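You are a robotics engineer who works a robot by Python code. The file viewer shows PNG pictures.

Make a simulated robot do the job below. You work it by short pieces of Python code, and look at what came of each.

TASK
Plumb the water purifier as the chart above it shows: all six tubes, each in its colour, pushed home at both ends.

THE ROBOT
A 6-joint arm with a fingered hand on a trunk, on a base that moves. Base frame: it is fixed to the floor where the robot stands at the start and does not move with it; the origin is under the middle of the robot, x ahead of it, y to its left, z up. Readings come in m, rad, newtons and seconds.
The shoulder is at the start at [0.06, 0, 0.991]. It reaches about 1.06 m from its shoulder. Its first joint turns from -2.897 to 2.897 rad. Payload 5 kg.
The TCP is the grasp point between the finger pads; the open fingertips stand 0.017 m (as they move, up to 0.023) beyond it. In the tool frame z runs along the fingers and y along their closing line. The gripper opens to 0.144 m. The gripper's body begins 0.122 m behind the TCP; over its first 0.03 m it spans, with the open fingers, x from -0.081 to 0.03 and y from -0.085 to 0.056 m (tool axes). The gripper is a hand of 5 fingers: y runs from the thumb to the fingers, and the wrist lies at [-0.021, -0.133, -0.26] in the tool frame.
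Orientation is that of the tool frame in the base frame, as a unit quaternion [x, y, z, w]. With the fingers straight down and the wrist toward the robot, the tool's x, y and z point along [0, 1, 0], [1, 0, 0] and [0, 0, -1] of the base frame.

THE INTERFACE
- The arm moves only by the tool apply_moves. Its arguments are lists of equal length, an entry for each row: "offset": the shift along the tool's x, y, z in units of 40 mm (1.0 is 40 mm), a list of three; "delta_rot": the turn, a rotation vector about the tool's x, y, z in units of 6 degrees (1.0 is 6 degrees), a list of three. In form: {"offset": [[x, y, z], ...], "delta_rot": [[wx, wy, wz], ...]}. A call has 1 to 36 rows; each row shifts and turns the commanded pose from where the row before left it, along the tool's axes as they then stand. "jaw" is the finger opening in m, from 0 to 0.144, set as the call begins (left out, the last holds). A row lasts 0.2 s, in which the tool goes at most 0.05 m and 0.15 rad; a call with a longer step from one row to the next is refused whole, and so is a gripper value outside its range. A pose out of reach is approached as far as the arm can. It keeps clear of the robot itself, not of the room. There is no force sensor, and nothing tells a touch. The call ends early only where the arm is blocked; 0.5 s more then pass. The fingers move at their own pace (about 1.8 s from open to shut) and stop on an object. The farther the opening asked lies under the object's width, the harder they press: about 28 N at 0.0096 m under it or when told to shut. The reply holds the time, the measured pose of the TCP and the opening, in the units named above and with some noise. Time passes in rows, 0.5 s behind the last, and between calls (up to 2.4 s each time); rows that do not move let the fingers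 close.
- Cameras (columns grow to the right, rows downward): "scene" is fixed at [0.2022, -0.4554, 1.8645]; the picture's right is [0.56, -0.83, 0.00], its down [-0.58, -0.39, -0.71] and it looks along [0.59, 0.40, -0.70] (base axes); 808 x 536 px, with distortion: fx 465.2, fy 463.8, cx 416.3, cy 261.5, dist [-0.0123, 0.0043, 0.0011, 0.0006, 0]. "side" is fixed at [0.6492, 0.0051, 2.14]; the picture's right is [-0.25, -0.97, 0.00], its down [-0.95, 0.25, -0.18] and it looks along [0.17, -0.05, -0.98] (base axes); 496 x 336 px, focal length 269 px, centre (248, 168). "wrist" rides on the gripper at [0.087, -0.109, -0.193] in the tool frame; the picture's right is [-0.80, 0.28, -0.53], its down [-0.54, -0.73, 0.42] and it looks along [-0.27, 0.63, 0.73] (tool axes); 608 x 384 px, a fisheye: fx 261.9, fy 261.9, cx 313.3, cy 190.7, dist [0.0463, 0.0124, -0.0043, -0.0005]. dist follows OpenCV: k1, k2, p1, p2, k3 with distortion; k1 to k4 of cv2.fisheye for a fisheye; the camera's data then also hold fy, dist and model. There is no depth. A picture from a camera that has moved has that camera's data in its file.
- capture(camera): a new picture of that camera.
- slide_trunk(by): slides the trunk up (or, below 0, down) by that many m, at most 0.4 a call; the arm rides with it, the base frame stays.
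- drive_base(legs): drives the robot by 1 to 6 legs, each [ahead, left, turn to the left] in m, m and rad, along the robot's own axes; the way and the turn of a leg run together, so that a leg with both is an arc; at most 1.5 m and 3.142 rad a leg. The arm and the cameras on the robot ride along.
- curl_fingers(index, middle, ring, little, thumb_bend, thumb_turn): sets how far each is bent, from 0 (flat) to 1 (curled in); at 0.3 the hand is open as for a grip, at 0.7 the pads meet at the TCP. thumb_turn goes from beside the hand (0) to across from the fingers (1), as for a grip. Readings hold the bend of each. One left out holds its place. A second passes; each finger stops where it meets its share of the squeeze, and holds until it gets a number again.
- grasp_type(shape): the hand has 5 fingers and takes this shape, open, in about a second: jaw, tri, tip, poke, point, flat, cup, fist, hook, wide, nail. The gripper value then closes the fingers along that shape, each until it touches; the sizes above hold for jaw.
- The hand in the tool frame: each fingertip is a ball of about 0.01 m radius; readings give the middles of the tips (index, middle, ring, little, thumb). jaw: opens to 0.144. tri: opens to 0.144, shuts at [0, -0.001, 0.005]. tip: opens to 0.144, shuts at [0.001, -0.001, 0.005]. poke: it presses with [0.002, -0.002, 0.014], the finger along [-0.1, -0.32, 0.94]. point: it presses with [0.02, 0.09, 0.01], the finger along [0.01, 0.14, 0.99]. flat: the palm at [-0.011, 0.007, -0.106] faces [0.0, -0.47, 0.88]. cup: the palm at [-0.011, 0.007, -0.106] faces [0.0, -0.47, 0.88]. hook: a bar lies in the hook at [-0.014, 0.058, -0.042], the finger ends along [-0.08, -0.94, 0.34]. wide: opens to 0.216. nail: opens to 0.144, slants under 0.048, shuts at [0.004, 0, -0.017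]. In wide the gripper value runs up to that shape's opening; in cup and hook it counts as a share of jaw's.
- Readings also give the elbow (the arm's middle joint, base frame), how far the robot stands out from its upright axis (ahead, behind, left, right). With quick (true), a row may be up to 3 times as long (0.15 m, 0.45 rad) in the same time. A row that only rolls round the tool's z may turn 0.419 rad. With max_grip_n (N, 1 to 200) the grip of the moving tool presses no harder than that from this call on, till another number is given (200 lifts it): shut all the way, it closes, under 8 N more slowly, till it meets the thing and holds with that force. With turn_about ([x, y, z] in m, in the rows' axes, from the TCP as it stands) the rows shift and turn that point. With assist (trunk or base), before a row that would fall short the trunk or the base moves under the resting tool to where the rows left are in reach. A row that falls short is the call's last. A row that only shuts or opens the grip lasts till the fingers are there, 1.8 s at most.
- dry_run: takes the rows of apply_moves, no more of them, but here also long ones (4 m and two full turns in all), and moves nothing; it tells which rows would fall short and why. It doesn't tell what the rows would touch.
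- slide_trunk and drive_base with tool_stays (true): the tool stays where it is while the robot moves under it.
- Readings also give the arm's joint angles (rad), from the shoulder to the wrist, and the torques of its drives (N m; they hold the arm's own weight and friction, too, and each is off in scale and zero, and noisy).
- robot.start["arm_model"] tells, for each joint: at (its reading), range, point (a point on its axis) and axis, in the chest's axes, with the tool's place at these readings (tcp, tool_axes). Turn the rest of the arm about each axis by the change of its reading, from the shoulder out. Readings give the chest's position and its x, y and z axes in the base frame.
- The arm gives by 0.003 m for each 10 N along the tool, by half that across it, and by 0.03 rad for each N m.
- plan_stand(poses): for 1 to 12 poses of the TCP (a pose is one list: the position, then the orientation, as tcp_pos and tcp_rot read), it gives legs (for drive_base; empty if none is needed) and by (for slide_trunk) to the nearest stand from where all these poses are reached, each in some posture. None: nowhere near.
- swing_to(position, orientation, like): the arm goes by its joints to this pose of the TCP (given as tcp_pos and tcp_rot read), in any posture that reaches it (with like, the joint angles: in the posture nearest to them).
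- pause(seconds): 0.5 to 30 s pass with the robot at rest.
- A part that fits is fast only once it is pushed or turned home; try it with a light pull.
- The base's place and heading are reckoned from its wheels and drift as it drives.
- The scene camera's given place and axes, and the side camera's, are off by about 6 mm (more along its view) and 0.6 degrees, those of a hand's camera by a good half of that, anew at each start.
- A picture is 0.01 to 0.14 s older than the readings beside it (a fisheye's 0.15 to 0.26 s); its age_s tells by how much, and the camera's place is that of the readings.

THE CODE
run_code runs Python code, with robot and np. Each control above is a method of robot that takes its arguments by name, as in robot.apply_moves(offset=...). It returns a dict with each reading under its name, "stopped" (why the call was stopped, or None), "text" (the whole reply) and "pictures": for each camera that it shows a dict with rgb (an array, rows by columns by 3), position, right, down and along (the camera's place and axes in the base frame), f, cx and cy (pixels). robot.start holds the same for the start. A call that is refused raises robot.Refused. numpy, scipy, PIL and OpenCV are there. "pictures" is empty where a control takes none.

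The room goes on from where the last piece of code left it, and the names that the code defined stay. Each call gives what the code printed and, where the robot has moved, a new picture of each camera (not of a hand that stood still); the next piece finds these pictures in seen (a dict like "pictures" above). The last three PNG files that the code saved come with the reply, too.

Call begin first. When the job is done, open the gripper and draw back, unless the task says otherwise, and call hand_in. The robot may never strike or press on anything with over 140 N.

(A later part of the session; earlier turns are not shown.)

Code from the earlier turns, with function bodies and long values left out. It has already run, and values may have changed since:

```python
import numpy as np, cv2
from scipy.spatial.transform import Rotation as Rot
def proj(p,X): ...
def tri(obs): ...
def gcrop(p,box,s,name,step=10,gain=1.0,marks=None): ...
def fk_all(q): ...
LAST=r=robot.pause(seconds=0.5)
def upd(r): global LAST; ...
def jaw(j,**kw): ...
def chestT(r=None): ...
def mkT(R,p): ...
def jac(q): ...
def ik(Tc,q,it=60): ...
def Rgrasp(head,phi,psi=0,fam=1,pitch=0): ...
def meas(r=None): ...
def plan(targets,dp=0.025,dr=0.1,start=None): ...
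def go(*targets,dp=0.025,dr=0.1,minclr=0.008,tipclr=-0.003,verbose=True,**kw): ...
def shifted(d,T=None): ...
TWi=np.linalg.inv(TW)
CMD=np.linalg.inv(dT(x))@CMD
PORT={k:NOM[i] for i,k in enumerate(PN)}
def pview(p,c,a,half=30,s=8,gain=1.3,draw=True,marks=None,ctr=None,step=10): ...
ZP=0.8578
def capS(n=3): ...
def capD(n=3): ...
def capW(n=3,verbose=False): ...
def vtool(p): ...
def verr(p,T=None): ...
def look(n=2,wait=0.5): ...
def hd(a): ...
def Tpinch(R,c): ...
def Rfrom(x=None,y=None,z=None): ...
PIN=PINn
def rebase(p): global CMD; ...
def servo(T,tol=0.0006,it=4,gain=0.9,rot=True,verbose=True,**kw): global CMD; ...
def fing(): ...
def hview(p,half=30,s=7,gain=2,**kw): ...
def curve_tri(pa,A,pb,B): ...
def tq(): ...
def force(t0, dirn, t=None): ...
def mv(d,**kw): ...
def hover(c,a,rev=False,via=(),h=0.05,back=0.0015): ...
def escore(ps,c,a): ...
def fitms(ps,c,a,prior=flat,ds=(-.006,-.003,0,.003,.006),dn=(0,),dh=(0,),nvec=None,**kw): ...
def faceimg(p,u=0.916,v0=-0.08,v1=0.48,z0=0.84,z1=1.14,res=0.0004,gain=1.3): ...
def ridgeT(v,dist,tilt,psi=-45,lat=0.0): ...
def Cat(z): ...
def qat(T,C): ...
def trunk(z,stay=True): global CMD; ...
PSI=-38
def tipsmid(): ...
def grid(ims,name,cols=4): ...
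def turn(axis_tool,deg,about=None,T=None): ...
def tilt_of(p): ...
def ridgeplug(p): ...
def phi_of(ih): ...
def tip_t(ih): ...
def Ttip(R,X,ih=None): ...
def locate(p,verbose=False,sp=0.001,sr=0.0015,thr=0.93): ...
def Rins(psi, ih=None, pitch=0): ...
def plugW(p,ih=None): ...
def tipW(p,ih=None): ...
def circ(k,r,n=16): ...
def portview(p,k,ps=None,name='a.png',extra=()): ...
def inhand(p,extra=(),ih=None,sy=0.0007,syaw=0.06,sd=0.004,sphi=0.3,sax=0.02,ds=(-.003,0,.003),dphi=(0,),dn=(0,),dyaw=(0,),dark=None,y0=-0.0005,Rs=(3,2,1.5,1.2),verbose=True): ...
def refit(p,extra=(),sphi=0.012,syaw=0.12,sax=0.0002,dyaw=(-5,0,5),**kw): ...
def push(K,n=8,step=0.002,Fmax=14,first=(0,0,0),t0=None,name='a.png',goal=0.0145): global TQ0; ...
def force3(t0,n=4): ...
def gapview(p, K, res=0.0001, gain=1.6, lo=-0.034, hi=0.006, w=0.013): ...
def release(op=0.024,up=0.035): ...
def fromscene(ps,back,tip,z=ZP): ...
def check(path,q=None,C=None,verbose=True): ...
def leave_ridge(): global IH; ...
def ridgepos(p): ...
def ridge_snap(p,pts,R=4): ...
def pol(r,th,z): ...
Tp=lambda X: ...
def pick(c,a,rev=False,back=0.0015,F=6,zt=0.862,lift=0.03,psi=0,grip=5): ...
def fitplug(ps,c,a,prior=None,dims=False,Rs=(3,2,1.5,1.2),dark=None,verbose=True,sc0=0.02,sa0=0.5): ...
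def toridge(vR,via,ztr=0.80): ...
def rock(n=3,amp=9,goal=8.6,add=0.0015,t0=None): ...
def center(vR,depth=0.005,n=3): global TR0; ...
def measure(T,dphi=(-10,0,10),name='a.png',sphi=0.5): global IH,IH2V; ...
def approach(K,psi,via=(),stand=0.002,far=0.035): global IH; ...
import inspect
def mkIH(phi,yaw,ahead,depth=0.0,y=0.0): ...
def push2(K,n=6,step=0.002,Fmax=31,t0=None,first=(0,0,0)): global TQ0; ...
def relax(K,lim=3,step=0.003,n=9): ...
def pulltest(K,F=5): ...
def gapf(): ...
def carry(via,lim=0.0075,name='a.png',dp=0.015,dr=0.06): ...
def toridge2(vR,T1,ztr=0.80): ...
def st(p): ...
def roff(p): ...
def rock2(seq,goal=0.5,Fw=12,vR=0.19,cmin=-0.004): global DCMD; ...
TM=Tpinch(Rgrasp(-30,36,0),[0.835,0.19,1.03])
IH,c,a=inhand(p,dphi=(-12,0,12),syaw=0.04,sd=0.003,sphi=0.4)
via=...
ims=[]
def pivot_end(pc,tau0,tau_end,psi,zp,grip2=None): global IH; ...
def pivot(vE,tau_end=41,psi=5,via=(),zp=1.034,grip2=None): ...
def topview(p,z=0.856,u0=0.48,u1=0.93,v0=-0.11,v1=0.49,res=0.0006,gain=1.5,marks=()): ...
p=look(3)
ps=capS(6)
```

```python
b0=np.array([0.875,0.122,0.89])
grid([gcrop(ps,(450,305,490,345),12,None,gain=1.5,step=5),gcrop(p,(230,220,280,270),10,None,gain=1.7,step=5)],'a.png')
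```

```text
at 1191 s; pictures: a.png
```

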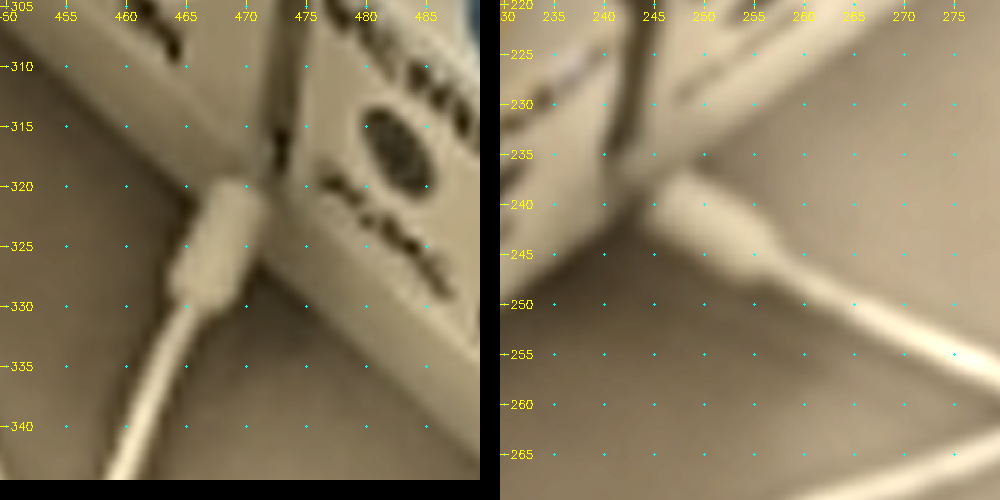

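```python
X,r=tri([(ps,(467.5,325)),(p,(251.5,242.5))]);print(X,r)
X2,r=tri([(ps,(460,343)),(p,(275,254.5))]);print(X2,r)
best=None
for el in (0,10,20):
  for h in (15,25):
    a=np.array([np.cos(np.radians(h))*np.cos(np.radians(el)),np.sin(np.radians(h))*np.cos(np.radians(el)),np.sin(np.radians(el))])
    c1,a1,_=fitplug([ps,p],X,a,verbose=False);s=escore([ps,p],c1,a1);print(el,h,np.round(c1*1000,1),round(hd(a1),1),round(np.degrees(np.arcsin(a1[2])),1),round(s,1))
    if best is None or s>best[0]:best=(s,c1,a1)
_,c,a=best;grid([pview(ps,c,a,14,12,gain=1.5),pview(p,c,a,16,10,gain=1.5)],'a.png')
```

```text
[0.89249446 0.14567163 0.88364318] [array([-0.2,  0.1]), array([-0.1, -0.3])]
[0.8424762  0.1202836  0.87437635] [array([-0.7,  0.3]), array([-0.2, -0.8])]
0 15 [895.1 145.6 881.6] 17.6 6.9 72.5
0 25 [894.8 145.8 882. ] 23.9 13.8 78.1
10 15 [895.5 145.6 881.7] 17.9 4.7 74.6
10 25 [894.8 145.8 882.1] 24.6 12.9 79.5
20 15 [895.5 145.7 881.2] 17.2 6.1 75.5
20 25 [895.1 145.5 881.5] 17.8 6.9 73.2
at 1191 s; pictures: a.png
```

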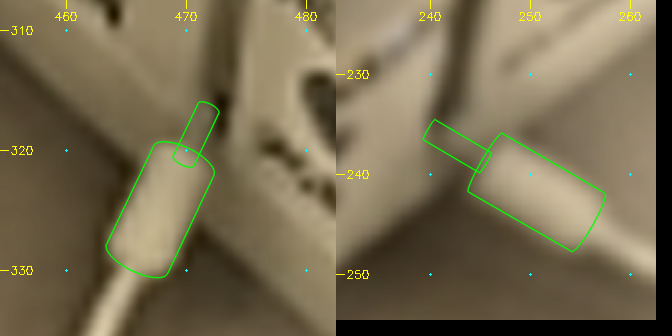

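```python
cP,aP=c.copy(),a.copy()
def Tgrasp(c,a,phi,yaw,psi,ahead=0.003,depth=-0.001):
    # tool pose that has the plug (c,a) at the given pose in the hand; psi rolls about the plug
    ih=mkIH(phi,yaw,ahead,depth,0.0);at=ih[1];y=np.array([0,1.,0]);y=y-at*(at@y);y/=np.linalg.norm(y);Bt=np.stack([at,y,np.cross(at,y)],1)
    yw=np.cross(a,[0,0,1.]);yw/=np.linalg.norm(yw);Bw=Rot.from_rotvec(a*np.radians(psi)).as_matrix()@np.stack([a,yw,np.cross(a,yw)],1)
    R=Bw@Bt.T;return mkT(R,c-R@ih[0]),ih
for phi in (28,32):
  for yaw in (-6,-12):
    for psi in (0,-10):
        T,ih=Tgrasp(cP,aP,phi,yaw,psi);Tp=shifted(-T[:3,2]*0.05,T);r=check(plan([Tpinch(Rgrasp(15,35,0),[0.80,0.16,1.05]),Tp,T]),verbose=False);r.pop('qf');print(phi,yaw,psi,round(hd(T[:3,0]),1),r)
```

```text
28 -6 0 17.6 {'err': np.float64(0.0), 'margin': np.float64(-0.1), 'maxdq': np.float64(0.16), 'minq6': np.float64(0.65), 'q': array([ 0.09,  0.74,  1.76, -1.91,  0.65,  3.1 ]), 'tips': (0.0062, 'itip', 'pur', 15), 'body': (0.0018, 'iDIP', 'pur', 15)}
28 -6 -10 23.9 {'err': np.float64(0.0), 'margin': np.float64(-0.08), 'maxdq': np.float64(0.16), 'minq6': np.float64(0.84), 'q': array([ 0.03,  0.8 ,  1.74, -2.04,  0.9 ,  3.08]), 'tips': (0.0071, 'itip', 'pur', 15), 'body': (0.0041, 'iDIP', 'pur', 15)}
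28 -12 0 10.6 {'err': np.float64(0.0), 'margin': np.float64(-0.01), 'maxdq': np.float64(0.16), 'minq6': np.float64(0.72), 'q': array([ 0.06,  0.76,  1.71, -1.76,  0.72,  3.01]), 'tips': (0.0084, 'itip', 'pur', 15), 'body': (0.0062, 'iDIP', 'pur', 15)}
28 -12 -10 16.9 {'err': np.float64(0.0), 'margin': np.float64(-0.03), 'maxdq': np.float64(0.16), 'minq6': np.float64(0.87), 'q': array([ 0.  ,  0.82,  1.69, -1.92,  0.95,  3.03]), 'tips': (0.0093, 'itip', 'pur', 15), 'body': (0.0085, 'iDIP', 'pur', 15)}
32 -6 0 17.4 {'err': np.float64(0.0), 'margin': np.float64(-0.29), 'maxdq': np.float64(0.16), 'minq6': np.float64(0.67), 'q': array([ 0.09,  0.74,  1.79, -2.08,  0.68,  3.29]), 'tips': (0.0062, 'itip', 'pur', 15), 'body': (0.0023, 'iDIP', 'pur', 15)}
32 -6 -10 25.0 {'err': np.float64(0.0), 'margin': np.float64(-0.23), 'maxdq': np.float64(0.16), 'minq6': np.float64(0.83), 'q': array([ 0.03,  0.81,  1.77, -2.17,  0.92,  3.23]), 'tips': (0.0071, 'itip', 'pur', 15), 'body': (0.0045, 'iDIP', 'pur', 15)}
32 -12 0 10.3 {'err': np.float64(0.0), 'margin': np.float64(-0.2), 'maxdq': np.float64(0.16), 'minq6': np.float64(0.73), 'q': array([ 0.06,  0.76,  1.74, -1.91,  0.74,  3.19]), 'tips': (0.0084, 'itip', 'pur', 15), 'body': (0.0038, 'lPIP', 'table', 15)}
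32 -12 -10 17.8 {'err': np.float64(0.0), 'margin': np.float64(-0.18), 'maxdq': np.float64(0.16), 'minq6': np.float64(0.86), 'q': array([ 0.01,  0.83,  1.72, -2.04,  0.98,  3.17]), 'tips': (0.0093, 'itip', 'pur', 15), 'body': (0.005, 'lPIP', 'table', 15)}
at 1191 s; pictures: none, as the robot has not moved
```

```python
Tst=Tpinch(Rgrasp(15,35,0),[0.80,0.16,1.05]);q0=check(plan([Tst]),verbose=False)['qf']
T,ih=Tgrasp(cP,aP,31,-8,-6);Tp=shifted(-T[:3,2]*0.05,T)
for zt in (1.02,0.95,0.88):
    q=q0.copy()
    for zz in np.linspace(1.12,zt,6): q,e=ik(np.linalg.inv(Cat(zz))@Tst,q)
    r=check(plan([Tp,T],start=Tst),q=q,C=Cat(zt),verbose=False);q=r.pop('qf');print(zt,r)
    for psi in (10,20):
        r=check(plan([Tp,Ttip(Rins(psi,ih),PORT['carbout']-[0.04,0,0],ih),Ttip(Rins(psi,ih),PORT['carbout']+[0.016,0,0],ih)],start=T),q=q,C=Cat(zt),verbose=False);r.pop('qf');print('   ins',psi,r)
```

```text
1.02 {'err': np.float64(0.0), 'margin': np.float64(-2.36), 'maxdq': np.float64(0.14), 'minq6': np.float64(0.11), 'q': array([ 0.52,  1.04,  2.29, -2.47,  0.11,  5.36]), 'tips': (0.0074, 'itip', 'pur', 7), 'body': (0.0049, 'iDIP', 'pur', 7)}
   ins 10 {'err': np.float64(0.0), 'margin': np.float64(-2.35), 'maxdq': np.float64(0.19), 'minq6': np.float64(0.11), 'q': array([ 0.35,  1.28,  1.56, -1.76,  0.8 ,  4.57]), 'tips': (0.0021, 'ttip', 'pur', 10), 'body': (0.0027, 'tIP', 'pur', 10)}
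   ins 20 {'err': np.float64(0.0), 'margin': np.float64(-2.35), 'maxdq': np.float64(0.19), 'minq6': np.float64(0.11), 'q': array([ 0.41,  1.21,  1.63, -1.56,  0.65,  4.58]), 'tips': (0.0021, 'ttip', 'pur', 11), 'body': (0.0027, 'tIP', 'pur', 11)}
0.95 {'err': np.float64(0.0), 'margin': np.float64(-2.14), 'maxdq': np.float64(0.14), 'minq6': np.float64(0.11), 'q': array([ 0.52,  0.92,  2.27, -2.31,  0.11,  5.15]), 'tips': (0.0074, 'itip', 'pur', 7), 'body': (0.0049, 'iDIP', 'pur', 7)}
   ins 10 {'err': np.float64(0.0), 'margin': np.float64(-2.12), 'maxdq': np.float64(0.15), 'minq6': np.float64(0.12), 'q': array([ 0.35,  1.24,  1.45, -1.8 ,  0.95,  4.42]), 'tips': (0.0021, 'ttip', 'pur', 10), 'body': (0.0027, 'tIP', 'pur', 10)}
   ins 20 {'err': np.float64(0.0), 'margin': np.float64(-2.12), 'maxdq': np.float64(0.16), 'minq6': np.float64(0.12), 'q': array([ 0.41,  1.18,  1.52, -1.59,  0.81,  4.45]), 'tips': (0.0021, 'ttip', 'pur', 11), 'body': (0.0027, 'tIP', 'pur', 11)}
0.88 {'err': np.float64(0.0), 'margin': np.float64(-1.91), 'maxdq': np.float64(0.14), 'minq6': np.float64(0.15), 'q': array([ 0.52,  0.83,  2.22, -2.15,  0.15,  4.92]), 'tips': (0.0074, 'itip', 'pur', 7), 'body': (0.0049, 'iDIP', 'pur', 7)}
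   ins 10 {'err': np.float64(0.0), 'margin': np.float64(-1.88), 'maxdq': np.float64(0.16), 'minq6': np.float64(0.15), 'q': array([ 0.35,  1.25,  1.27, -1.86,  1.13,  4.23]), 'tips': (0.0021, 'ttip', 'pur', 10), 'body': (0.0027, 'tIP', 'pur', 10)}
   ins 20 {'err': np.float64(0.0), 'margin': np.float64(-1.88), 'maxdq': np.float64(0.13), 'minq6': np.float64(0.15), 'q': array([ 0.41,  1.18,  1.35, -1.65,  1.01,  4.28]), 'tips': (0.0021, 'ttip', 'pur', 11), 'body': (0.0027, 'tIP', 'pur', 11)}
at 1191 s; pictures: none, as the robot has not moved
```

```python
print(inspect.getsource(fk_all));print(robot.start['arm_model'] if len(str(robot.start['arm_model']))<1500 else str(robot.start['arm_model'])[:1500])
import types
used=set()
def names(co):
    s=set(co.co_names)
    for k in co.co_consts:
        if isinstance(k,types.CodeType): s|=names(k)
    return s
for n_,f_ in list(globals().items()):
    if isinstance(f_,types.FunctionType) and f_.__globals__ is globals(): used|=names(f_.__code__)
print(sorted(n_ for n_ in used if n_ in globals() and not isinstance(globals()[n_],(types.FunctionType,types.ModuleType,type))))
```

```text
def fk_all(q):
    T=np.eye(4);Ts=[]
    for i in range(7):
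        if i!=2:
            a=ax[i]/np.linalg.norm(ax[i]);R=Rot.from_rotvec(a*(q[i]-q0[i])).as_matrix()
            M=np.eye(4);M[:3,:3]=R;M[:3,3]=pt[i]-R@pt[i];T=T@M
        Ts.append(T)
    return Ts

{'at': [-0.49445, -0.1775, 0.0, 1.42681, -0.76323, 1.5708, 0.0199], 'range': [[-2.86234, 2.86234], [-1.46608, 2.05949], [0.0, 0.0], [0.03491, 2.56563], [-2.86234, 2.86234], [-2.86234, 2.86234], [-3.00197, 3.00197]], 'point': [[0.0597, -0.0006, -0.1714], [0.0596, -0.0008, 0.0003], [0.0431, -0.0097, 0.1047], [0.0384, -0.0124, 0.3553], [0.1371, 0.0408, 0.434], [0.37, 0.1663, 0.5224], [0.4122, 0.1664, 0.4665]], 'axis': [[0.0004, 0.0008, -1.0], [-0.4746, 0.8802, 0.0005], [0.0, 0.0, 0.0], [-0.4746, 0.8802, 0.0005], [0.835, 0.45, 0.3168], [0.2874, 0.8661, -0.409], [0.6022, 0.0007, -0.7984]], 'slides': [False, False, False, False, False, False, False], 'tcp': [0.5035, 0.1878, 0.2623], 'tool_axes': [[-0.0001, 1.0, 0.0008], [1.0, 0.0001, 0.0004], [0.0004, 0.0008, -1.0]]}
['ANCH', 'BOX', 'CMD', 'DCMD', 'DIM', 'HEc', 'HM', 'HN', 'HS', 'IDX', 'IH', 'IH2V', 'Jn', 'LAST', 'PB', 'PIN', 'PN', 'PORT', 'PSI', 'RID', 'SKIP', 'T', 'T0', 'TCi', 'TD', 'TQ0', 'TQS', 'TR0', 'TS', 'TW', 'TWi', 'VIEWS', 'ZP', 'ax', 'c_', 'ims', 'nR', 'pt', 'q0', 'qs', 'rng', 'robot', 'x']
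at 1191 s; pictures: none, as the robot has not moved
```

```python
q0=np.array(robot.start['arm_model']['at'])
qn=np.array(LAST['joint angles']);Tf,_=jac(qn);Mm=TWi@chestT()@Tf;print('model - reading mm',np.round((Mm[:3,3]-meas()[:3,3])*1000,1),np.round(np.degrees(Rot.from_matrix(Mm[:3,:3]@meas()[:3,:3].T).as_rotvec()),2))
qst=check(plan([Tst]),verbose=False)['qf']
for zt in (1.02,0.95,0.88):
    q=qst.copy()
    for zz in np.linspace(1.12,zt,6): q,e=ik(np.linalg.inv(Cat(zz))@Tst,q)
    r=check(plan([Tp,T],start=Tst),q=q,C=Cat(zt),verbose=False);q=r.pop('qf');print(zt,r)
    for psi in (10,20):
        r=check(plan([Tp,Ttip(Rins(psi,ih),PORT['carbout']-[0.04,0,0],ih),Ttip(Rins(psi,ih),PORT['carbout']+[0.016,0,0],ih)],start=T),q=q,C=Cat(zt),verbose=False);r.pop('qf');print('   ins',psi,r)
```

```text
model - reading mm [ 0.8 -1.   1.3] [ 0.04 -0.07 -0.03]
1.02 {'err': np.float64(0.0), 'margin': np.float64(0.06), 'maxdq': np.float64(0.14), 'minq6': np.float64(0.8), 'q': array([ 0.05,  0.58,  1.79, -1.84,  0.8 ,  2.94]), 'tips': (0.0074, 'itip', 'pur', 7), 'body': (0.0049, 'iDIP', 'pur', 7)}
   ins 10 {'err': np.float64(0.0), 'margin': np.float64(0.07), 'maxdq': np.float64(0.19), 'minq6': np.float64(0.8), 'q': array([-0.13,  0.83,  1.05, -1.13,  1.49,  2.15]), 'tips': (0.0021, 'ttip', 'pur', 10), 'body': (0.0027, 'tIP', 'pur', 10)}
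   ins 20 {'err': np.float64(0.0), 'margin': np.float64(0.07), 'maxdq': np.float64(0.19), 'minq6': np.float64(0.8), 'q': array([-0.07,  0.76,  1.13, -0.93,  1.34,  2.17]), 'tips': (0.0021, 'ttip', 'pur', 11), 'body': (0.0027, 'tIP', 'pur', 11)}
0.95 {'err': np.float64(0.0), 'margin': np.float64(0.27), 'maxdq': np.float64(0.14), 'minq6': np.float64(0.81), 'q': array([ 0.05,  0.47,  1.77, -1.68,  0.81,  2.73]), 'tips': (0.0074, 'itip', 'pur', 7), 'body': (0.0049, 'iDIP', 'pur', 7)}
   ins 10 {'err': np.float64(0.0), 'margin': np.float64(0.3), 'maxdq': np.float64(0.15), 'minq6': np.float64(0.81), 'q': array([-0.13,  0.79,  0.94, -1.17,  1.64,  2.  ]), 'tips': (0.0021, 'ttip', 'pur', 10), 'body': (0.0027, 'tIP', 'pur', 10)}
   ins 20 {'err': np.float64(0.0), 'margin': np.float64(0.3), 'maxdq': np.float64(0.16), 'minq6': np.float64(0.81), 'q': array([-0.07,  0.72,  1.02, -0.96,  1.5 ,  2.03]), 'tips': (0.0021, 'ttip', 'pur', 11), 'body': (0.0027, 'tIP', 'pur', 11)}
0.88 {'err': np.float64(0.0), 'margin': np.float64(0.5), 'maxdq': np.float64(0.14), 'minq6': np.float64(0.84), 'q': array([ 0.05,  0.37,  1.71, -1.52,  0.84,  2.5 ]), 'tips': (0.0074, 'itip', 'pur', 7), 'body': (0.0049, 'iDIP', 'pur', 7)}
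   ins 10 {'err': np.float64(0.0), 'margin': np.float64(0.54), 'maxdq': np.float64(0.16), 'minq6': np.float64(0.85), 'q': array([-0.13,  0.8 ,  0.76, -1.23,  1.82,  1.81]), 'tips': (0.0021, 'ttip', 'pur', 10), 'body': (0.0027, 'tIP', 'pur', 10)}
   ins 20 {'err': np.float64(0.0), 'margin': np.float64(0.54), 'maxdq': np.float64(0.13), 'minq6': np.float64(0.85), 'q': array([-0.07,  0.73,  0.84, -1.02,  1.7 ,  1.86]), 'tips': (0.0021, 'ttip', 'pur', 11), 'body': (0.0027, 'tIP', 'pur', 11)}
at 1191 s; pictures: none, as the robot has not moved
```

```python
pA=p;go(Tst,dp=0.025,dr=0.1,jaw=0.03,verbose=False);trunk(0.97);pB=look(3);rebase(pB)
go(Tp,dp=0.015,dr=0.06,verbose=False);pC=look(3);rebase(pC);print(pB['nports'],pC['nports'])
def fitfree(views,c,a,dh=(-6,0,6),de=(-6,0,6)):
    best=None
    for h in dh:
      for el in de:
        a1=Rot.from_rotvec([0,0,np.radians(h)]).apply(a);a1=Rot.from_rotvec(np.cross(a1,[0,0,1.])*np.radians(el)).apply(a1)
        c1,a1,_=fitplug(views,c,a1,verbose=False);s=escore(views,c1,a1)
        if best is None or s>best[0]:best=(s,c1,a1)
    s,c,a=best;print('free fit',np.round(c*1000,1),'head %.1f elev %.1f score %.1f'%(hd(a),np.degrees(np.arcsin(a[2])),s));return c,a
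cP,aP=fitfree([ps,pB,pC],cP,aP)
grid([pview(ps,cP,aP,14,12,gain=1.5),pview(pB,cP,aP,21,8,gain=1.7),pview(pC,cP,aP,28,6,gain=1.7)],'a.png')
```

```text
trunk 0.9726 [0.807 0.161 1.036] [-0.012, 0.124, 0.0, 1.738, -1.187, 1.103, 1.965]
10 7
free fit [894.7 145.9 882. ] head 24.1 elev 17.1 score 127.2
at 1199 s; pictures: scene, wrist, side, a.png
```

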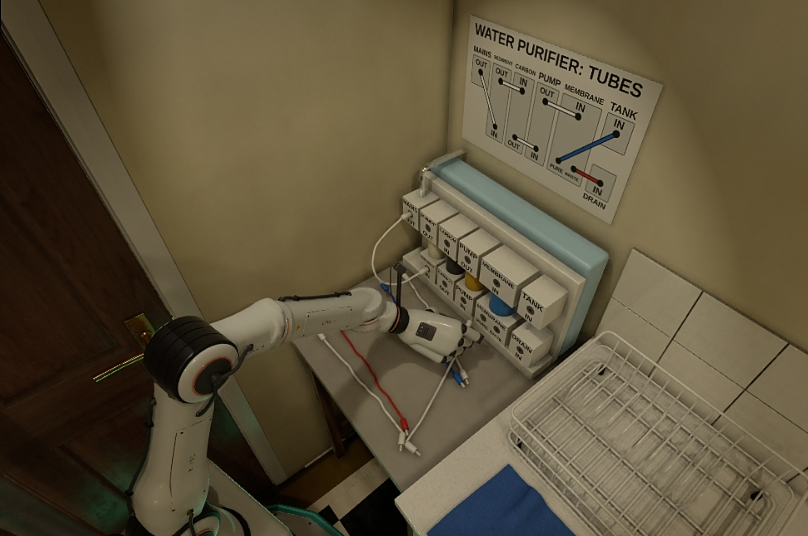

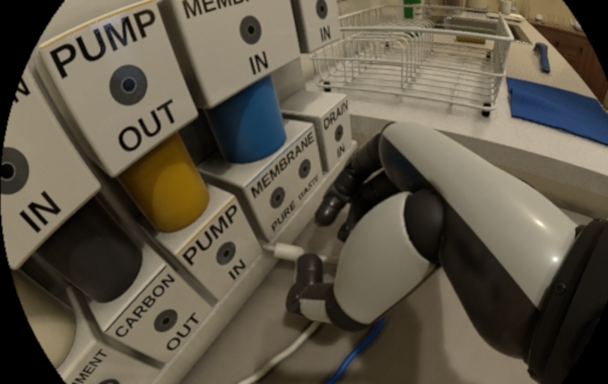

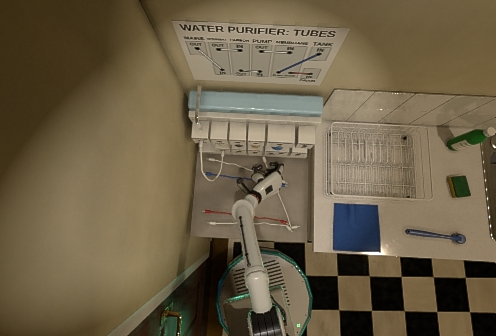

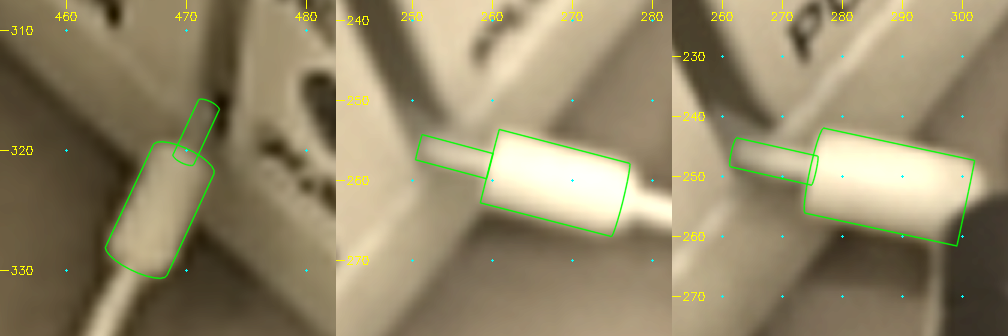

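```python
T,ih=Tgrasp(cP,aP,30,-8,-8,ahead=0.003,depth=-0.001);check(plan([shifted(-T[:3,2]*0.02,T),T]))
go(shifted(-T[:3,2]*0.02,T),dp=0.01,dr=0.04,minclr=0.002,verbose=False);p=servo(shifted(-T[:3,2]*0.02,T),it=2,minclr=0.002)
go(T,dp=0.005,dr=0.04,minclr=0.001,verbose=False);p=servo(T,it=3,minclr=0.0,tol=0.0005);p=capW(3);M=vtool(p);print('plug in tool',np.round((cP-M[:3,3])@M[:3,:3]*1000,1),np.round(ih[0]*1000,1),fing())
grid([pview(p,cP,aP,34,6,gain=1.7),pview(capS(4),cP,aP,17,12,gain=1.5)],'a.png')
```

```text
{'err': np.float64(0.0), 'margin': np.float64(0.06), 'maxdq': np.float64(0.09), 'minq6': np.float64(0.83), 'q': array([ 0.03,  0.52,  1.8 , -1.86,  0.85,  2.94]), 'tips': (0.0079, 'itip', 'pur', 2), 'body': (0.002, 'lPIP', 'table', 2)}
servo 2 left mm [0.2 0.2 0.4] deg [-0.06 -0.08 -0.2 ] ports 5
servo 3 left mm [ 0.6  0.1 -0.5] deg [ 0.39 -0.54 -0.07] ports 5
plug in tool [  6.4  -0.8 -15.6] [  6.6  -0.9 -16.4] open 0.0304 idx [0.0023, 0.0255, -0.0162] th [0.0032, -0.026, -0.0182] tq [-1.26, -23.15, -1.85, -10.19, -0.81, 0.12, 0.17]
at 1209 s; pictures: scene, wrist, side, a.png
```

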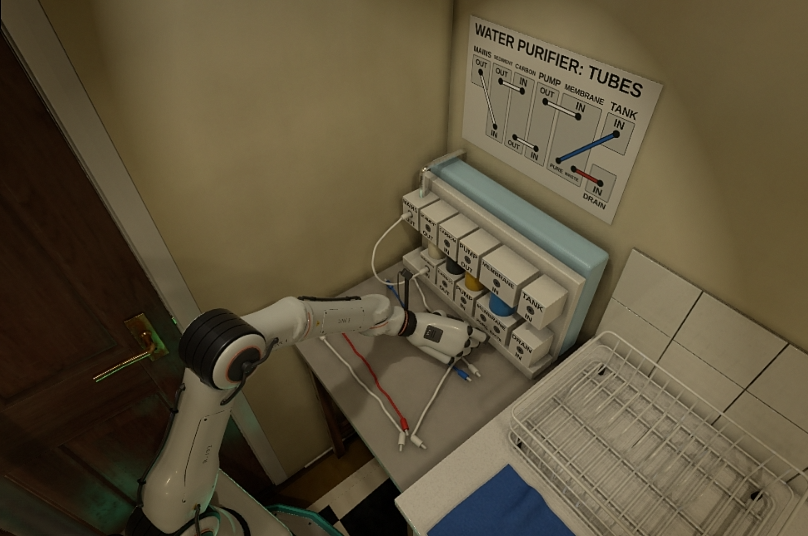

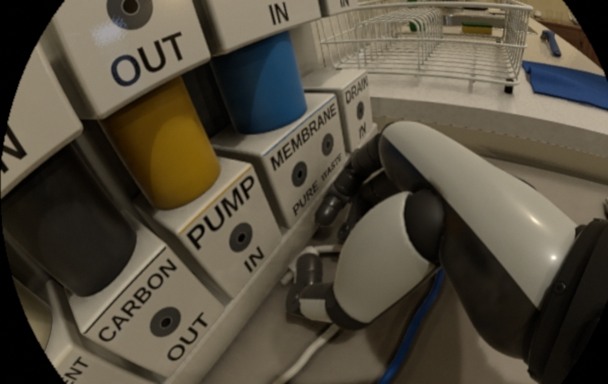

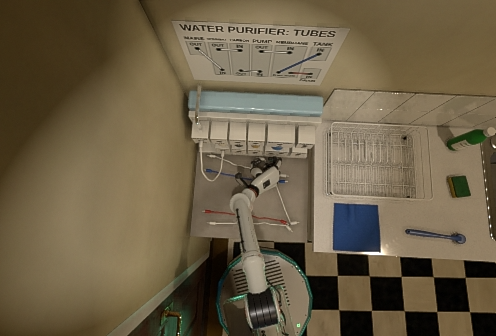

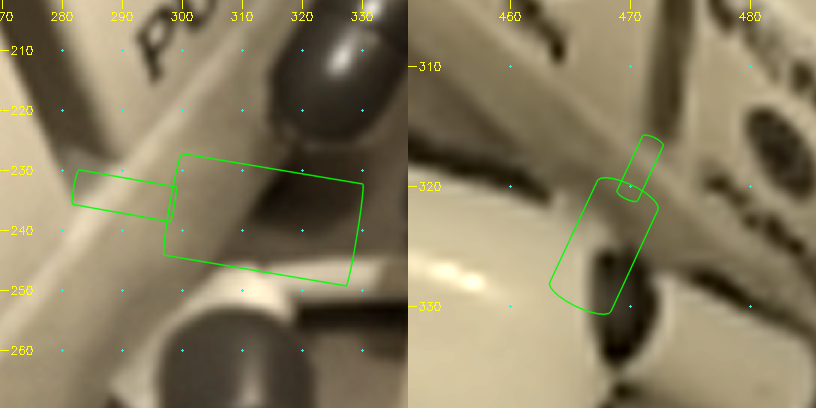

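```python
gcrop(p,(270,200,370,300),6,'b.png',gain=1.8)
go(shifted([-0.01,0,0.03]),dp=0.008,minclr=-0.002,verbose=False);go(Tst,dp=0.02,verbose=False);p=look(3);rebase(p);ps=capS(5)
grid([topview(p,u0=0.72,v0=-0.02,v1=0.25,res=0.0004),topview(ps,u0=0.72,v0=-0.02,v1=0.25,res=0.0004)],'a.png')
```

```text
at 1214 s; pictures: scene, wrist, side, b.png, a.png
```

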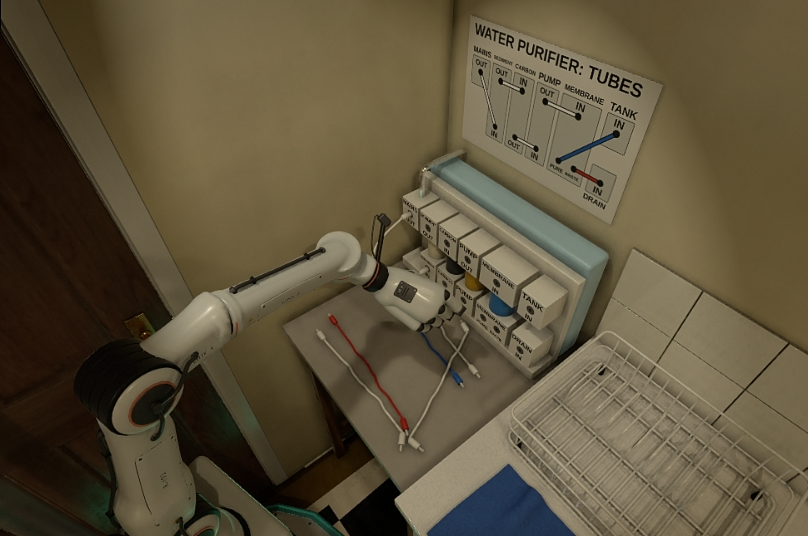

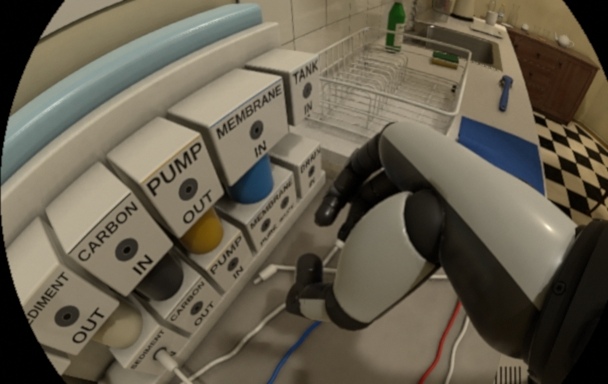

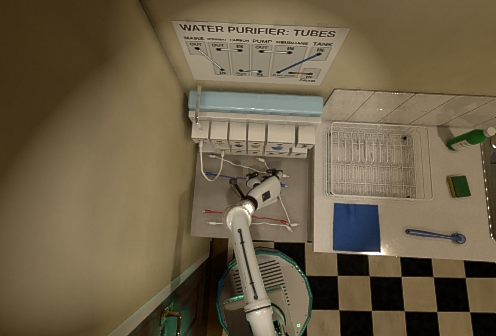

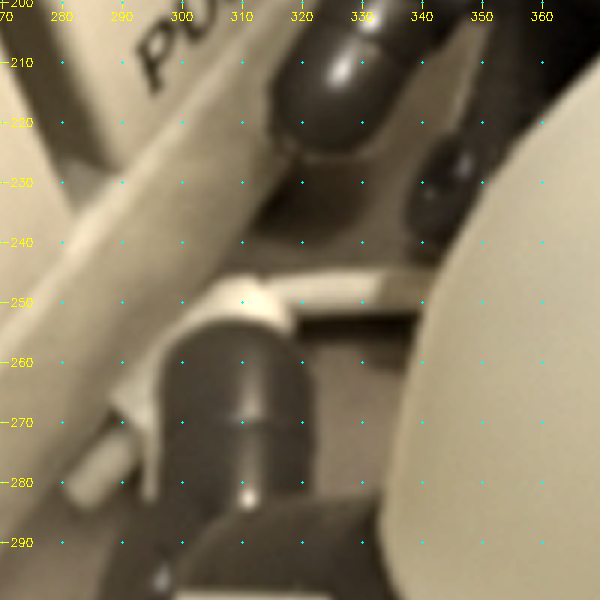

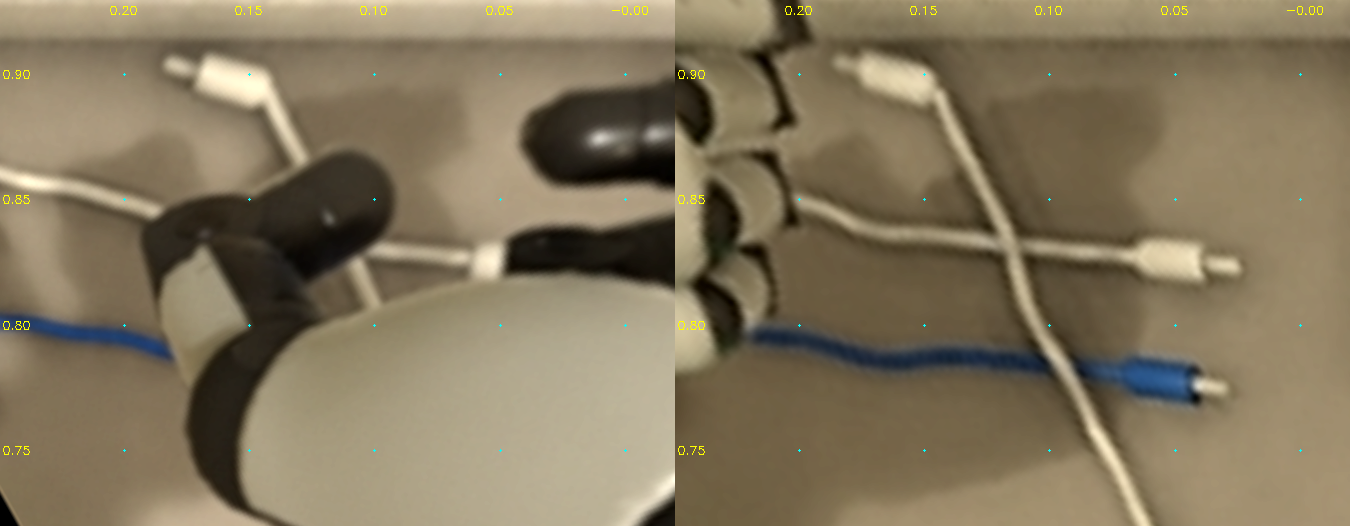

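```python
def tubefit(p,A,B,z,w=0.008,n=9,sign=1):
    # centre line of a light tube between the table points A and B, seen on the plane z
    A=np.r_[A,z];B=np.r_[B,z];d=(B-A)/np.linalg.norm(B-A);nn=np.cross([0,0,1],d);g=p['rgb'].astype(np.float32).mean(2);out=[]
    for t in np.linspace(0,1,n):
        s=np.arange(-w,w,0.0002);P=A+(B-A)*t+s[:,None]*nn;uv=proj(p,P).astype(np.float32);I=sign*cv2.remap(g,uv[:,:1],uv[:,1:],cv2.INTER_CUBIC)[:,0]
        I=np.clip(I-(I.max()+np.median(I))/2,0,None);out.append(P[0]+nn*((s-s[0])@I/I.sum()))
    out=np.array(out);m=out.mean(0);e=np.linalg.svd(out-m)[2][0];e*=np.sign(e@d);return m,e
for z in (0.856,0.858,0.860):
    m1,e1=tubefit(ps,(0.852,0.122),(0.88,0.137),z);m2,e2=tubefit(p,(0.868,0.130),(0.885,0.139),z);nn=np.cross([0,0,1],e1);print(z,np.round(m1,4),round(hd(e1),1),np.round(m2,4),round(hd(e2),1),round((m2-m1)@nn*1000,1))
m1,e1=tubefit(ps,(0.852,0.122),(0.88,0.137),0.858);cT=m1+e1*(0.862-m1[0])/e1[0]
Tg=Tpinch(Rgrasp(hd(e1),8),np.r_[cT[:2],0.862]);Tl=Tpinch(Rgrasp(62,0),[0.70,0.26,0.866])
check(plan([shifted([-0.02,0,0.06],Tg),shifted([0,0,0.02],Tg),Tg,shifted([-0.005,0,0.03],Tg),shifted([0,0,0.03],Tl),Tl]));print(cT)
```

```text
0.856 [0.8647 0.1319 0.856 ] 27.7 [0.8763 0.135  0.856 ] 28.1 -2.6
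0.858 [0.8649 0.1315 0.858 ] 27.6 [0.8758 0.1358 0.858 ] 28.1 -1.3
0.86 [0.8651 0.1312 0.86  ] 27.5 [0.8754 0.1365 0.86  ] 28.0 -0.0
{'err': np.float64(0.0), 'margin': np.float64(0.6), 'maxdq': np.float64(0.11), 'minq6': np.float64(0.85), 'q': array([-0.15,  0.21,  1.97, -1.04,  0.85,  1.29]), 'tips': (0.0018, 'itip', 'table', 8), 'body': (0.009, 'iDIP', 'table', 8)}
[0.862      0.13003101 0.858     ]
at 1214 s; pictures: none, as the robot has not moved
```

```python
def picktube(cT,h,phi=0,zt=0.8625,via=(),op=0.018,lift=0.03,F=5):
    Tg=Tpinch(Rgrasp(h,phi),np.r_[cT[:2],zt])
    go(*via,shifted([0,0,0.02],Tg),dp=0.02,minclr=0.003,verbose=False,jaw=op,max_grip_n=10)
    p=servo(shifted([0,0,0.012],Tg),minclr=0.002,it=2,tol=0.0008);mv([0,0,-0.007],dp=0.004);p=look(1);e=verr(p,Tg)[0];t0=tq();rebase(p);d=np.r_[-e[:2]/1000*0.7,0]
    for i in range(7):
        mv(d+[0,0,-0.0015]);d=d*0;upd(robot.pause(seconds=0.5));f=force(t0,[0,0,1])
        if f>F:break
    p=capW(1);print('down',i,'F %.1f'%f,'seen',verr(p,Tg)[0]);im1=hview(p,34,5,gain=1.8)
    jaw(0.0,max_grip_n=8);upd(robot.pause(seconds=1.0));print('shut',fing())
    for i in range(3): mv([0,0,0.004])
    mv([0,0,lift],dp=0.008);p=look();rebase(p);print('held?',fing());grid([im1,hview(p,34,5,gain=1.8)],'a.png');return p
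m1,e1=tubefit(ps,(0.852,0.122),(0.88,0.137),0.860);cT=m1+e1*(0.862-m1[0])/e1[0]
p=picktube(cT,27.5,phi=8,via=[shifted([-0.02,0,0.07],Tg)],lift=0.02)
```

```text
servo 2 left mm [0.2 0.2 0. ] deg [-0.17 -0.29  0.12] ports 5
down 6 F 5.4 seen [ 0.5  0.5 -1.1]
shut open 0.0017 idx [0.0043, 0.0097, -0.0163] th [0.0035, -0.0138, -0.0179] tq [-0.35, -28.13, -1.07, -12.96, -1.5, -0.41, -0.09]
held? open 0.0004 idx [0.0049, 0.0083, -0.0154] th [0.0029, -0.0146, -0.0181] tq [-0.27, -30.61, -1.42, -15.01, -2.03, -0.89, 0.02]
at 1234 s; pictures: scene, wrist, side, a.png
```

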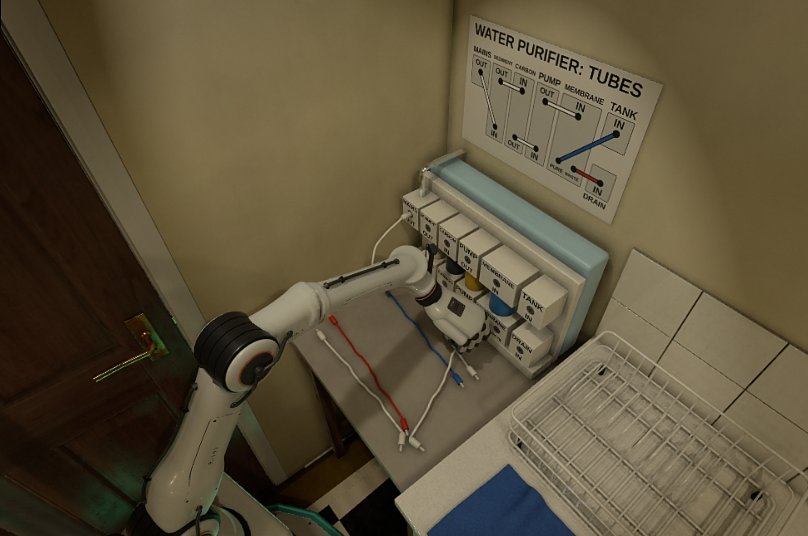

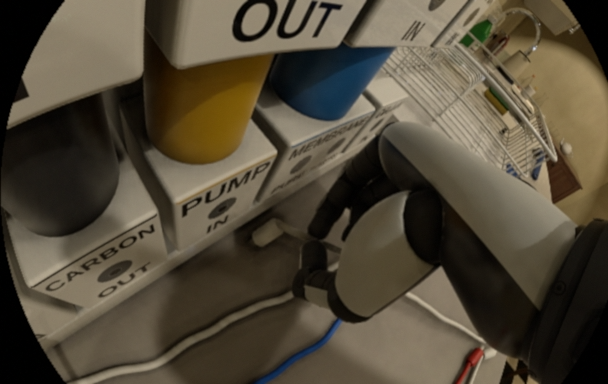

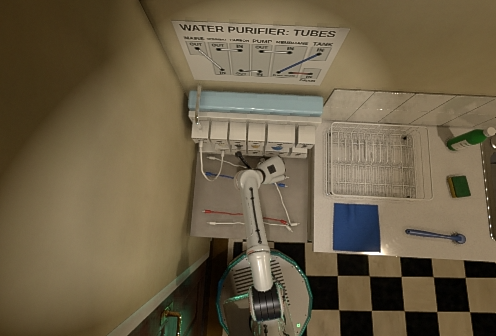

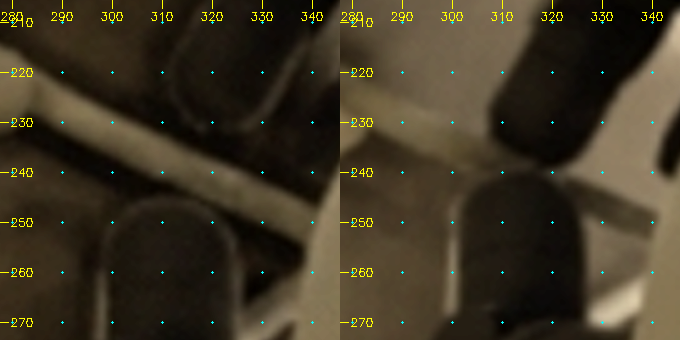

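```python
via=[Tpinch(Rgrasp(35,5),[0.835,0.165,0.915]),Tpinch(Rgrasp(50,0),[0.775,0.24,0.915]),Tpinch(Rgrasp(62,0),[0.715,0.29,0.905]),Tpinch(Rgrasp(62,0),[0.708,0.277,0.878]),Tpinch(Rgrasp(62,0),[0.70,0.262,0.867])]
check(plan(via));go(*via[:3],dp=0.012,dr=0.05,verbose=False);p=look(1);rebase(p);im0=gcrop(p,(250,190,370,300),4,None,gain=1.8,step=0);go(*via[3:],dp=0.006,verbose=False,minclr=0.003);p=look(2);rebase(p);print(fing())
grid([im0,gcrop(p,(250,190,370,300),4,None,gain=1.8,step=0)],'a.png')
```

```text
{'err': np.float64(0.0), 'margin': np.float64(0.6), 'maxdq': np.float64(0.06), 'minq6': np.float64(0.85), 'q': array([-0.16,  0.21,  1.97, -1.05,  0.85,  1.29]), 'tips': (0.0067, 'itip', 'table', 13), 'body': (0.0137, 'iDIP', 'table', 13)}
open 0.0009 idx [0.0049, 0.0093, -0.0141] th [0.0029, -0.0146, -0.0181] tq [-0.57, -22.28, -0.69, -14.07, -1.5, -0.57, 0.03]
at 1243 s; pictures: scene, wrist, side, a.png
```

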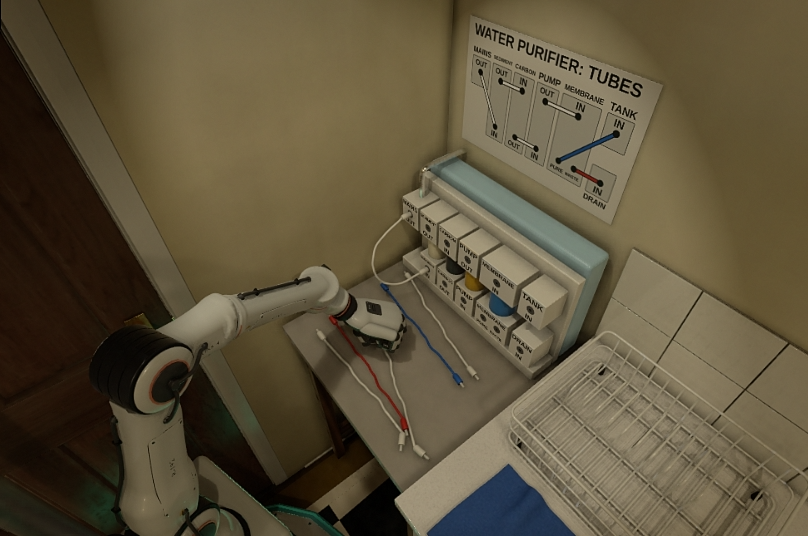

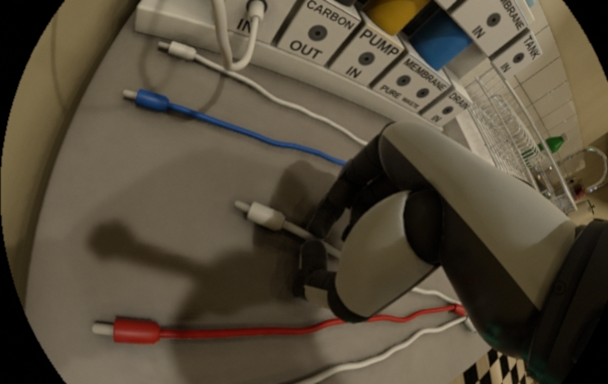

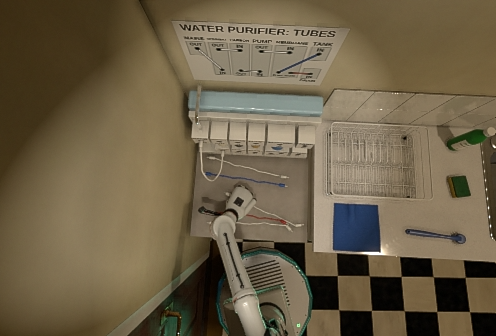

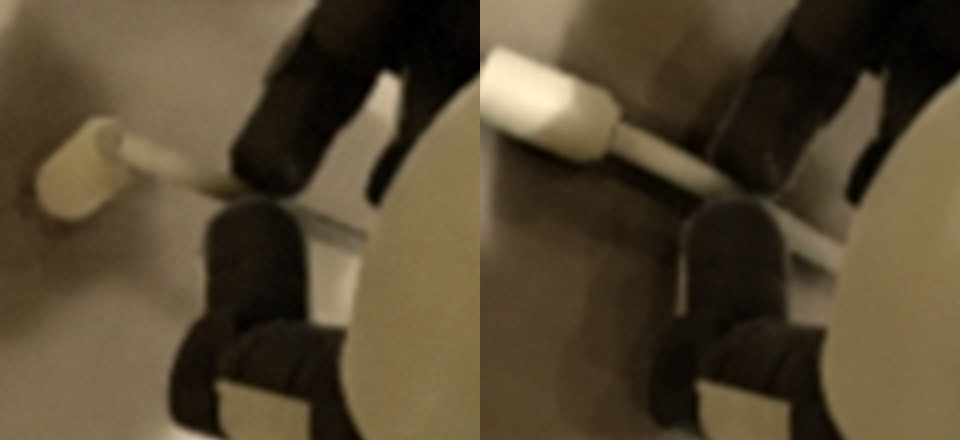

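```python
mv([0,0,-0.003]);jaw(0.027,max_grip_n=10);upd(robot.pause(seconds=0.7));mv([0,0,0.04],dp=0.01);p=look(3);rebase(p)
M=vtool(p);c=(M@np.r_[PIN+[0.047,0,0],1])[:3];c[2]=ZP;a=np.array([np.cos(np.radians(62)),np.sin(np.radians(62)),0])
c,a=fitms([p],c,a,ds=(-.008,-.004,0,.004,.008),dn=(-0.004,0,0.004),dh=(-8,0,8));grid([pview(p,c,a,30,7,gain=1.6)],'b.png')
```

```text
fit c [717.5 307.1 857.8] head 61.7 elev -0.0 score 48.2
at 1247 s; pictures: scene, wrist, side, b.png
```

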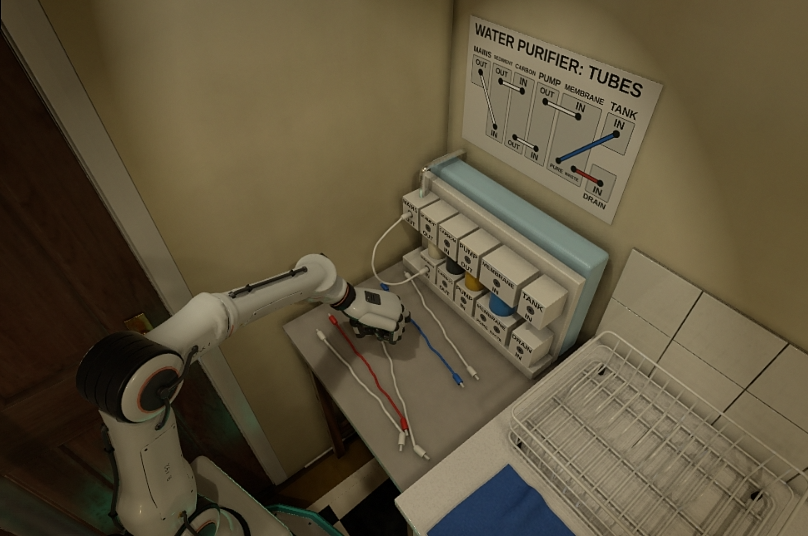

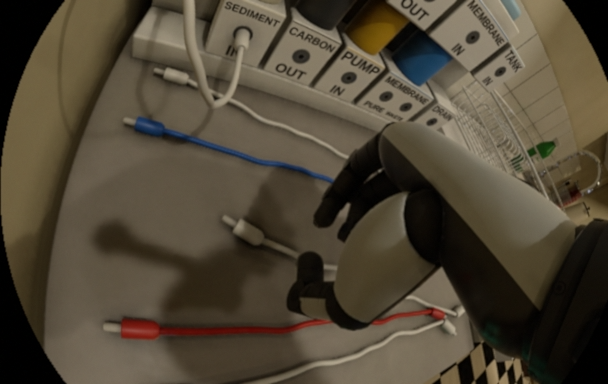

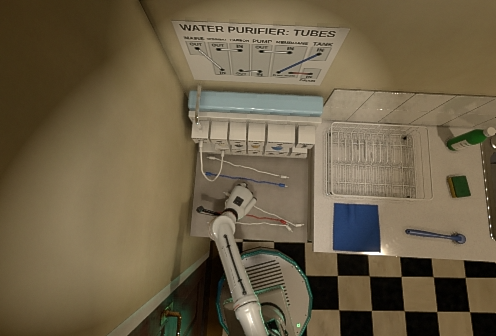

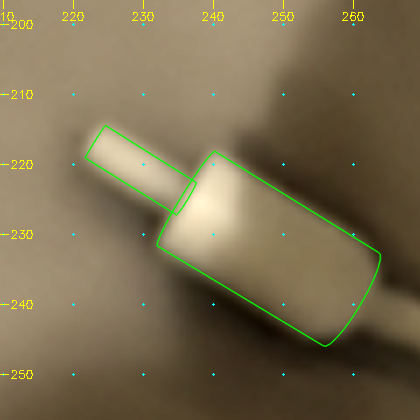

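```python
Tg=Tpinch(Rgrasp(hd(a),0),np.r_[c[:2],0.862]);ih=mkIH(33,-3,0.003,-0.001)
via=[Tpinch(Rgrasp(60,6,-3),[0.74,0.28,0.97]),Tpinch(Rgrasp(62,14,-14),[0.78,0.23,1.06]),Tpinch(Rgrasp(72,18,-26),[0.83,0.20,1.14]),ridgeT(0.19,0.04,10,PSI),ridgeT(0.19,0.013,0,PSI),ridgeT(0.19,0.0065,36,PSI)]
back=[ridgeT(0.19,0.05,36,PSI),Tpinch(Rgrasp(50,30,-10),[0.82,0.19,1.10]),Tpinch(Rgrasp(0,33,5),[0.82,0.19,1.03]),TM,Ttip(Rins(15,ih),PORT['carbout']-[0.04,0,0],ih),Ttip(Rins(15,ih),PORT['carbout']+[0.016,0,0],ih)]
for zt in (0.9,0.85,0.8):
    q=np.array(LAST['joint angles'])
    for zz in np.linspace(0.97,zt,6): q,e=ik(np.linalg.inv(Cat(zz))@CMD,q)
    r=check(plan([Tg]+via,0.015,0.06),q=q,C=Cat(zt),verbose=False);q=r.pop('qf');print(zt,r)
    r=check(plan(back,0.015,0.06,start=via[-1]),q=q,C=Cat(zt),verbose=False);r.pop('qf');print('    ',r)
```

```text
0.9 {'err': np.float64(0.0), 'margin': np.float64(0.75), 'maxdq': np.float64(0.52), 'minq6': np.float64(0.15), 'q': array([ 0.43,  0.3 ,  1.48,  1.44,  0.71, -1.43]), 'tips': (0.0017, 'itip', 'table', 4), 'body': (0.0074, 'lPIP', 'pur', 47)}
     {'err': np.float64(0.0), 'margin': np.float64(0.46), 'maxdq': np.float64(0.3), 'minq6': np.float64(0.32), 'q': array([-0.1 ,  0.66,  1.03, -1.06,  1.51,  1.98]), 'tips': (0.004, 'ttip', 'pur', 56), 'body': (0.0075, 'tIP', 'pur', 56)}
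0.85 {'err': np.float64(0.0), 'margin': np.float64(0.84), 'maxdq': np.float64(0.29), 'minq6': np.float64(0.29), 'q': array([ 0.43,  0.29,  1.37,  1.27,  0.71, -1.22]), 'tips': (0.0017, 'itip', 'table', 4), 'body': (0.0074, 'lPIP', 'pur', 47)}
     {'err': np.float64(0.0016), 'margin': np.float64(0.07), 'maxdq': np.float64(0.35), 'minq6': np.float64(0.44), 'q': array([-0.1 ,  0.67,  0.89, -1.09,  1.64,  1.85]), 'tips': (0.004, 'ttip', 'pur', 56), 'body': (0.0075, 'tIP', 'pur', 56)}
0.8 {'err': np.float64(0.0), 'margin': np.float64(0.95), 'maxdq': np.float64(0.19), 'minq6': np.float64(0.44), 'q': array([ 0.43,  0.3 ,  1.23,  1.09,  0.74, -1.02]), 'tips': (0.0017, 'itip', 'table', 4), 'body': (0.0074, 'lPIP', 'pur', 47)}
     {'err': np.float64(0.0991), 'margin': np.float64(0.27), 'maxdq': np.float64(0.18), 'minq6': np.float64(0.57), 'q': array([-0.1 ,  0.72,  0.7 , -1.16,  1.81,  1.69]), 'tips': (0.004, 'ttip', 'pur', 56), 'body': (0.0075, 'tIP', 'pur', 56)}
at 1247 s; pictures: none, as the robot has not moved
```

```python
trunk(0.86);p=look(2);rebase(p);c,a=fitms([p],c,a,ds=(-.003,0,.003),dh=(-4,0,4));p=pick(c,a,back=0.0015,lift=0.015)
if gapf()>9:
    ok=carry(via[:4],lim=0.006,name='b.png',dp=0.025,dr=0.09);p=look(1);rebase(p)
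    go(ridgeT(0.19,0.020,0,PSI),dp=0.01,dr=0.06,verbose=False);p=look(1);print(ridgepos(p),fing());rebase(p)
```

```text
trunk 0.8573 [0.699 0.259 0.886] [-0.152, 0.07, 0.0, 1.745, -0.939, 1.182, 0.876]
fit c [717.4 307.  857.8] head 61.8 elev 0.0 score 48.6
servo 1 left mm [-0.  -0.4 -0.4] deg [ 0.04 -0.08 -0.24] ports 7
down 5 F 7.4 seen [-0.3 -1.5  0. ]
shut open 0.0113 idx [0.0043, 0.0142, -0.0178] th [0.003, -0.0167, -0.0179] tq [-1.68, -19.84, -1.39, -12.83, -0.75, -0.47, -0.21]
held? open 0.0099 idx [0.0048, 0.0136, -0.0167] th [0.0035, -0.0167, -0.0188] tq [-0.14, -23.11, -1.52, -16.41, -1.84, -1.23, 0.13]
open 0.0099 gap 10.3 [0.74  0.278 0.953]
open 0.0085 gap 11.2 [0.784 0.228 1.043]
open 0.0085 gap 11.2 [0.838 0.199 1.125]
open 0.0080 gap 8.5 [0.903 0.19  1.132]
(20.1, -0.0) open 0.0080 idx [0.0049, 0.0121, -0.0161] th [0.0029, -0.0156, -0.0182] tq [0.03, -25.94, -0.43, -18.22, -0.34, -2.91, 0.01]
at 1275 s; pictures: scene, wrist, side, a.png, b.png
```

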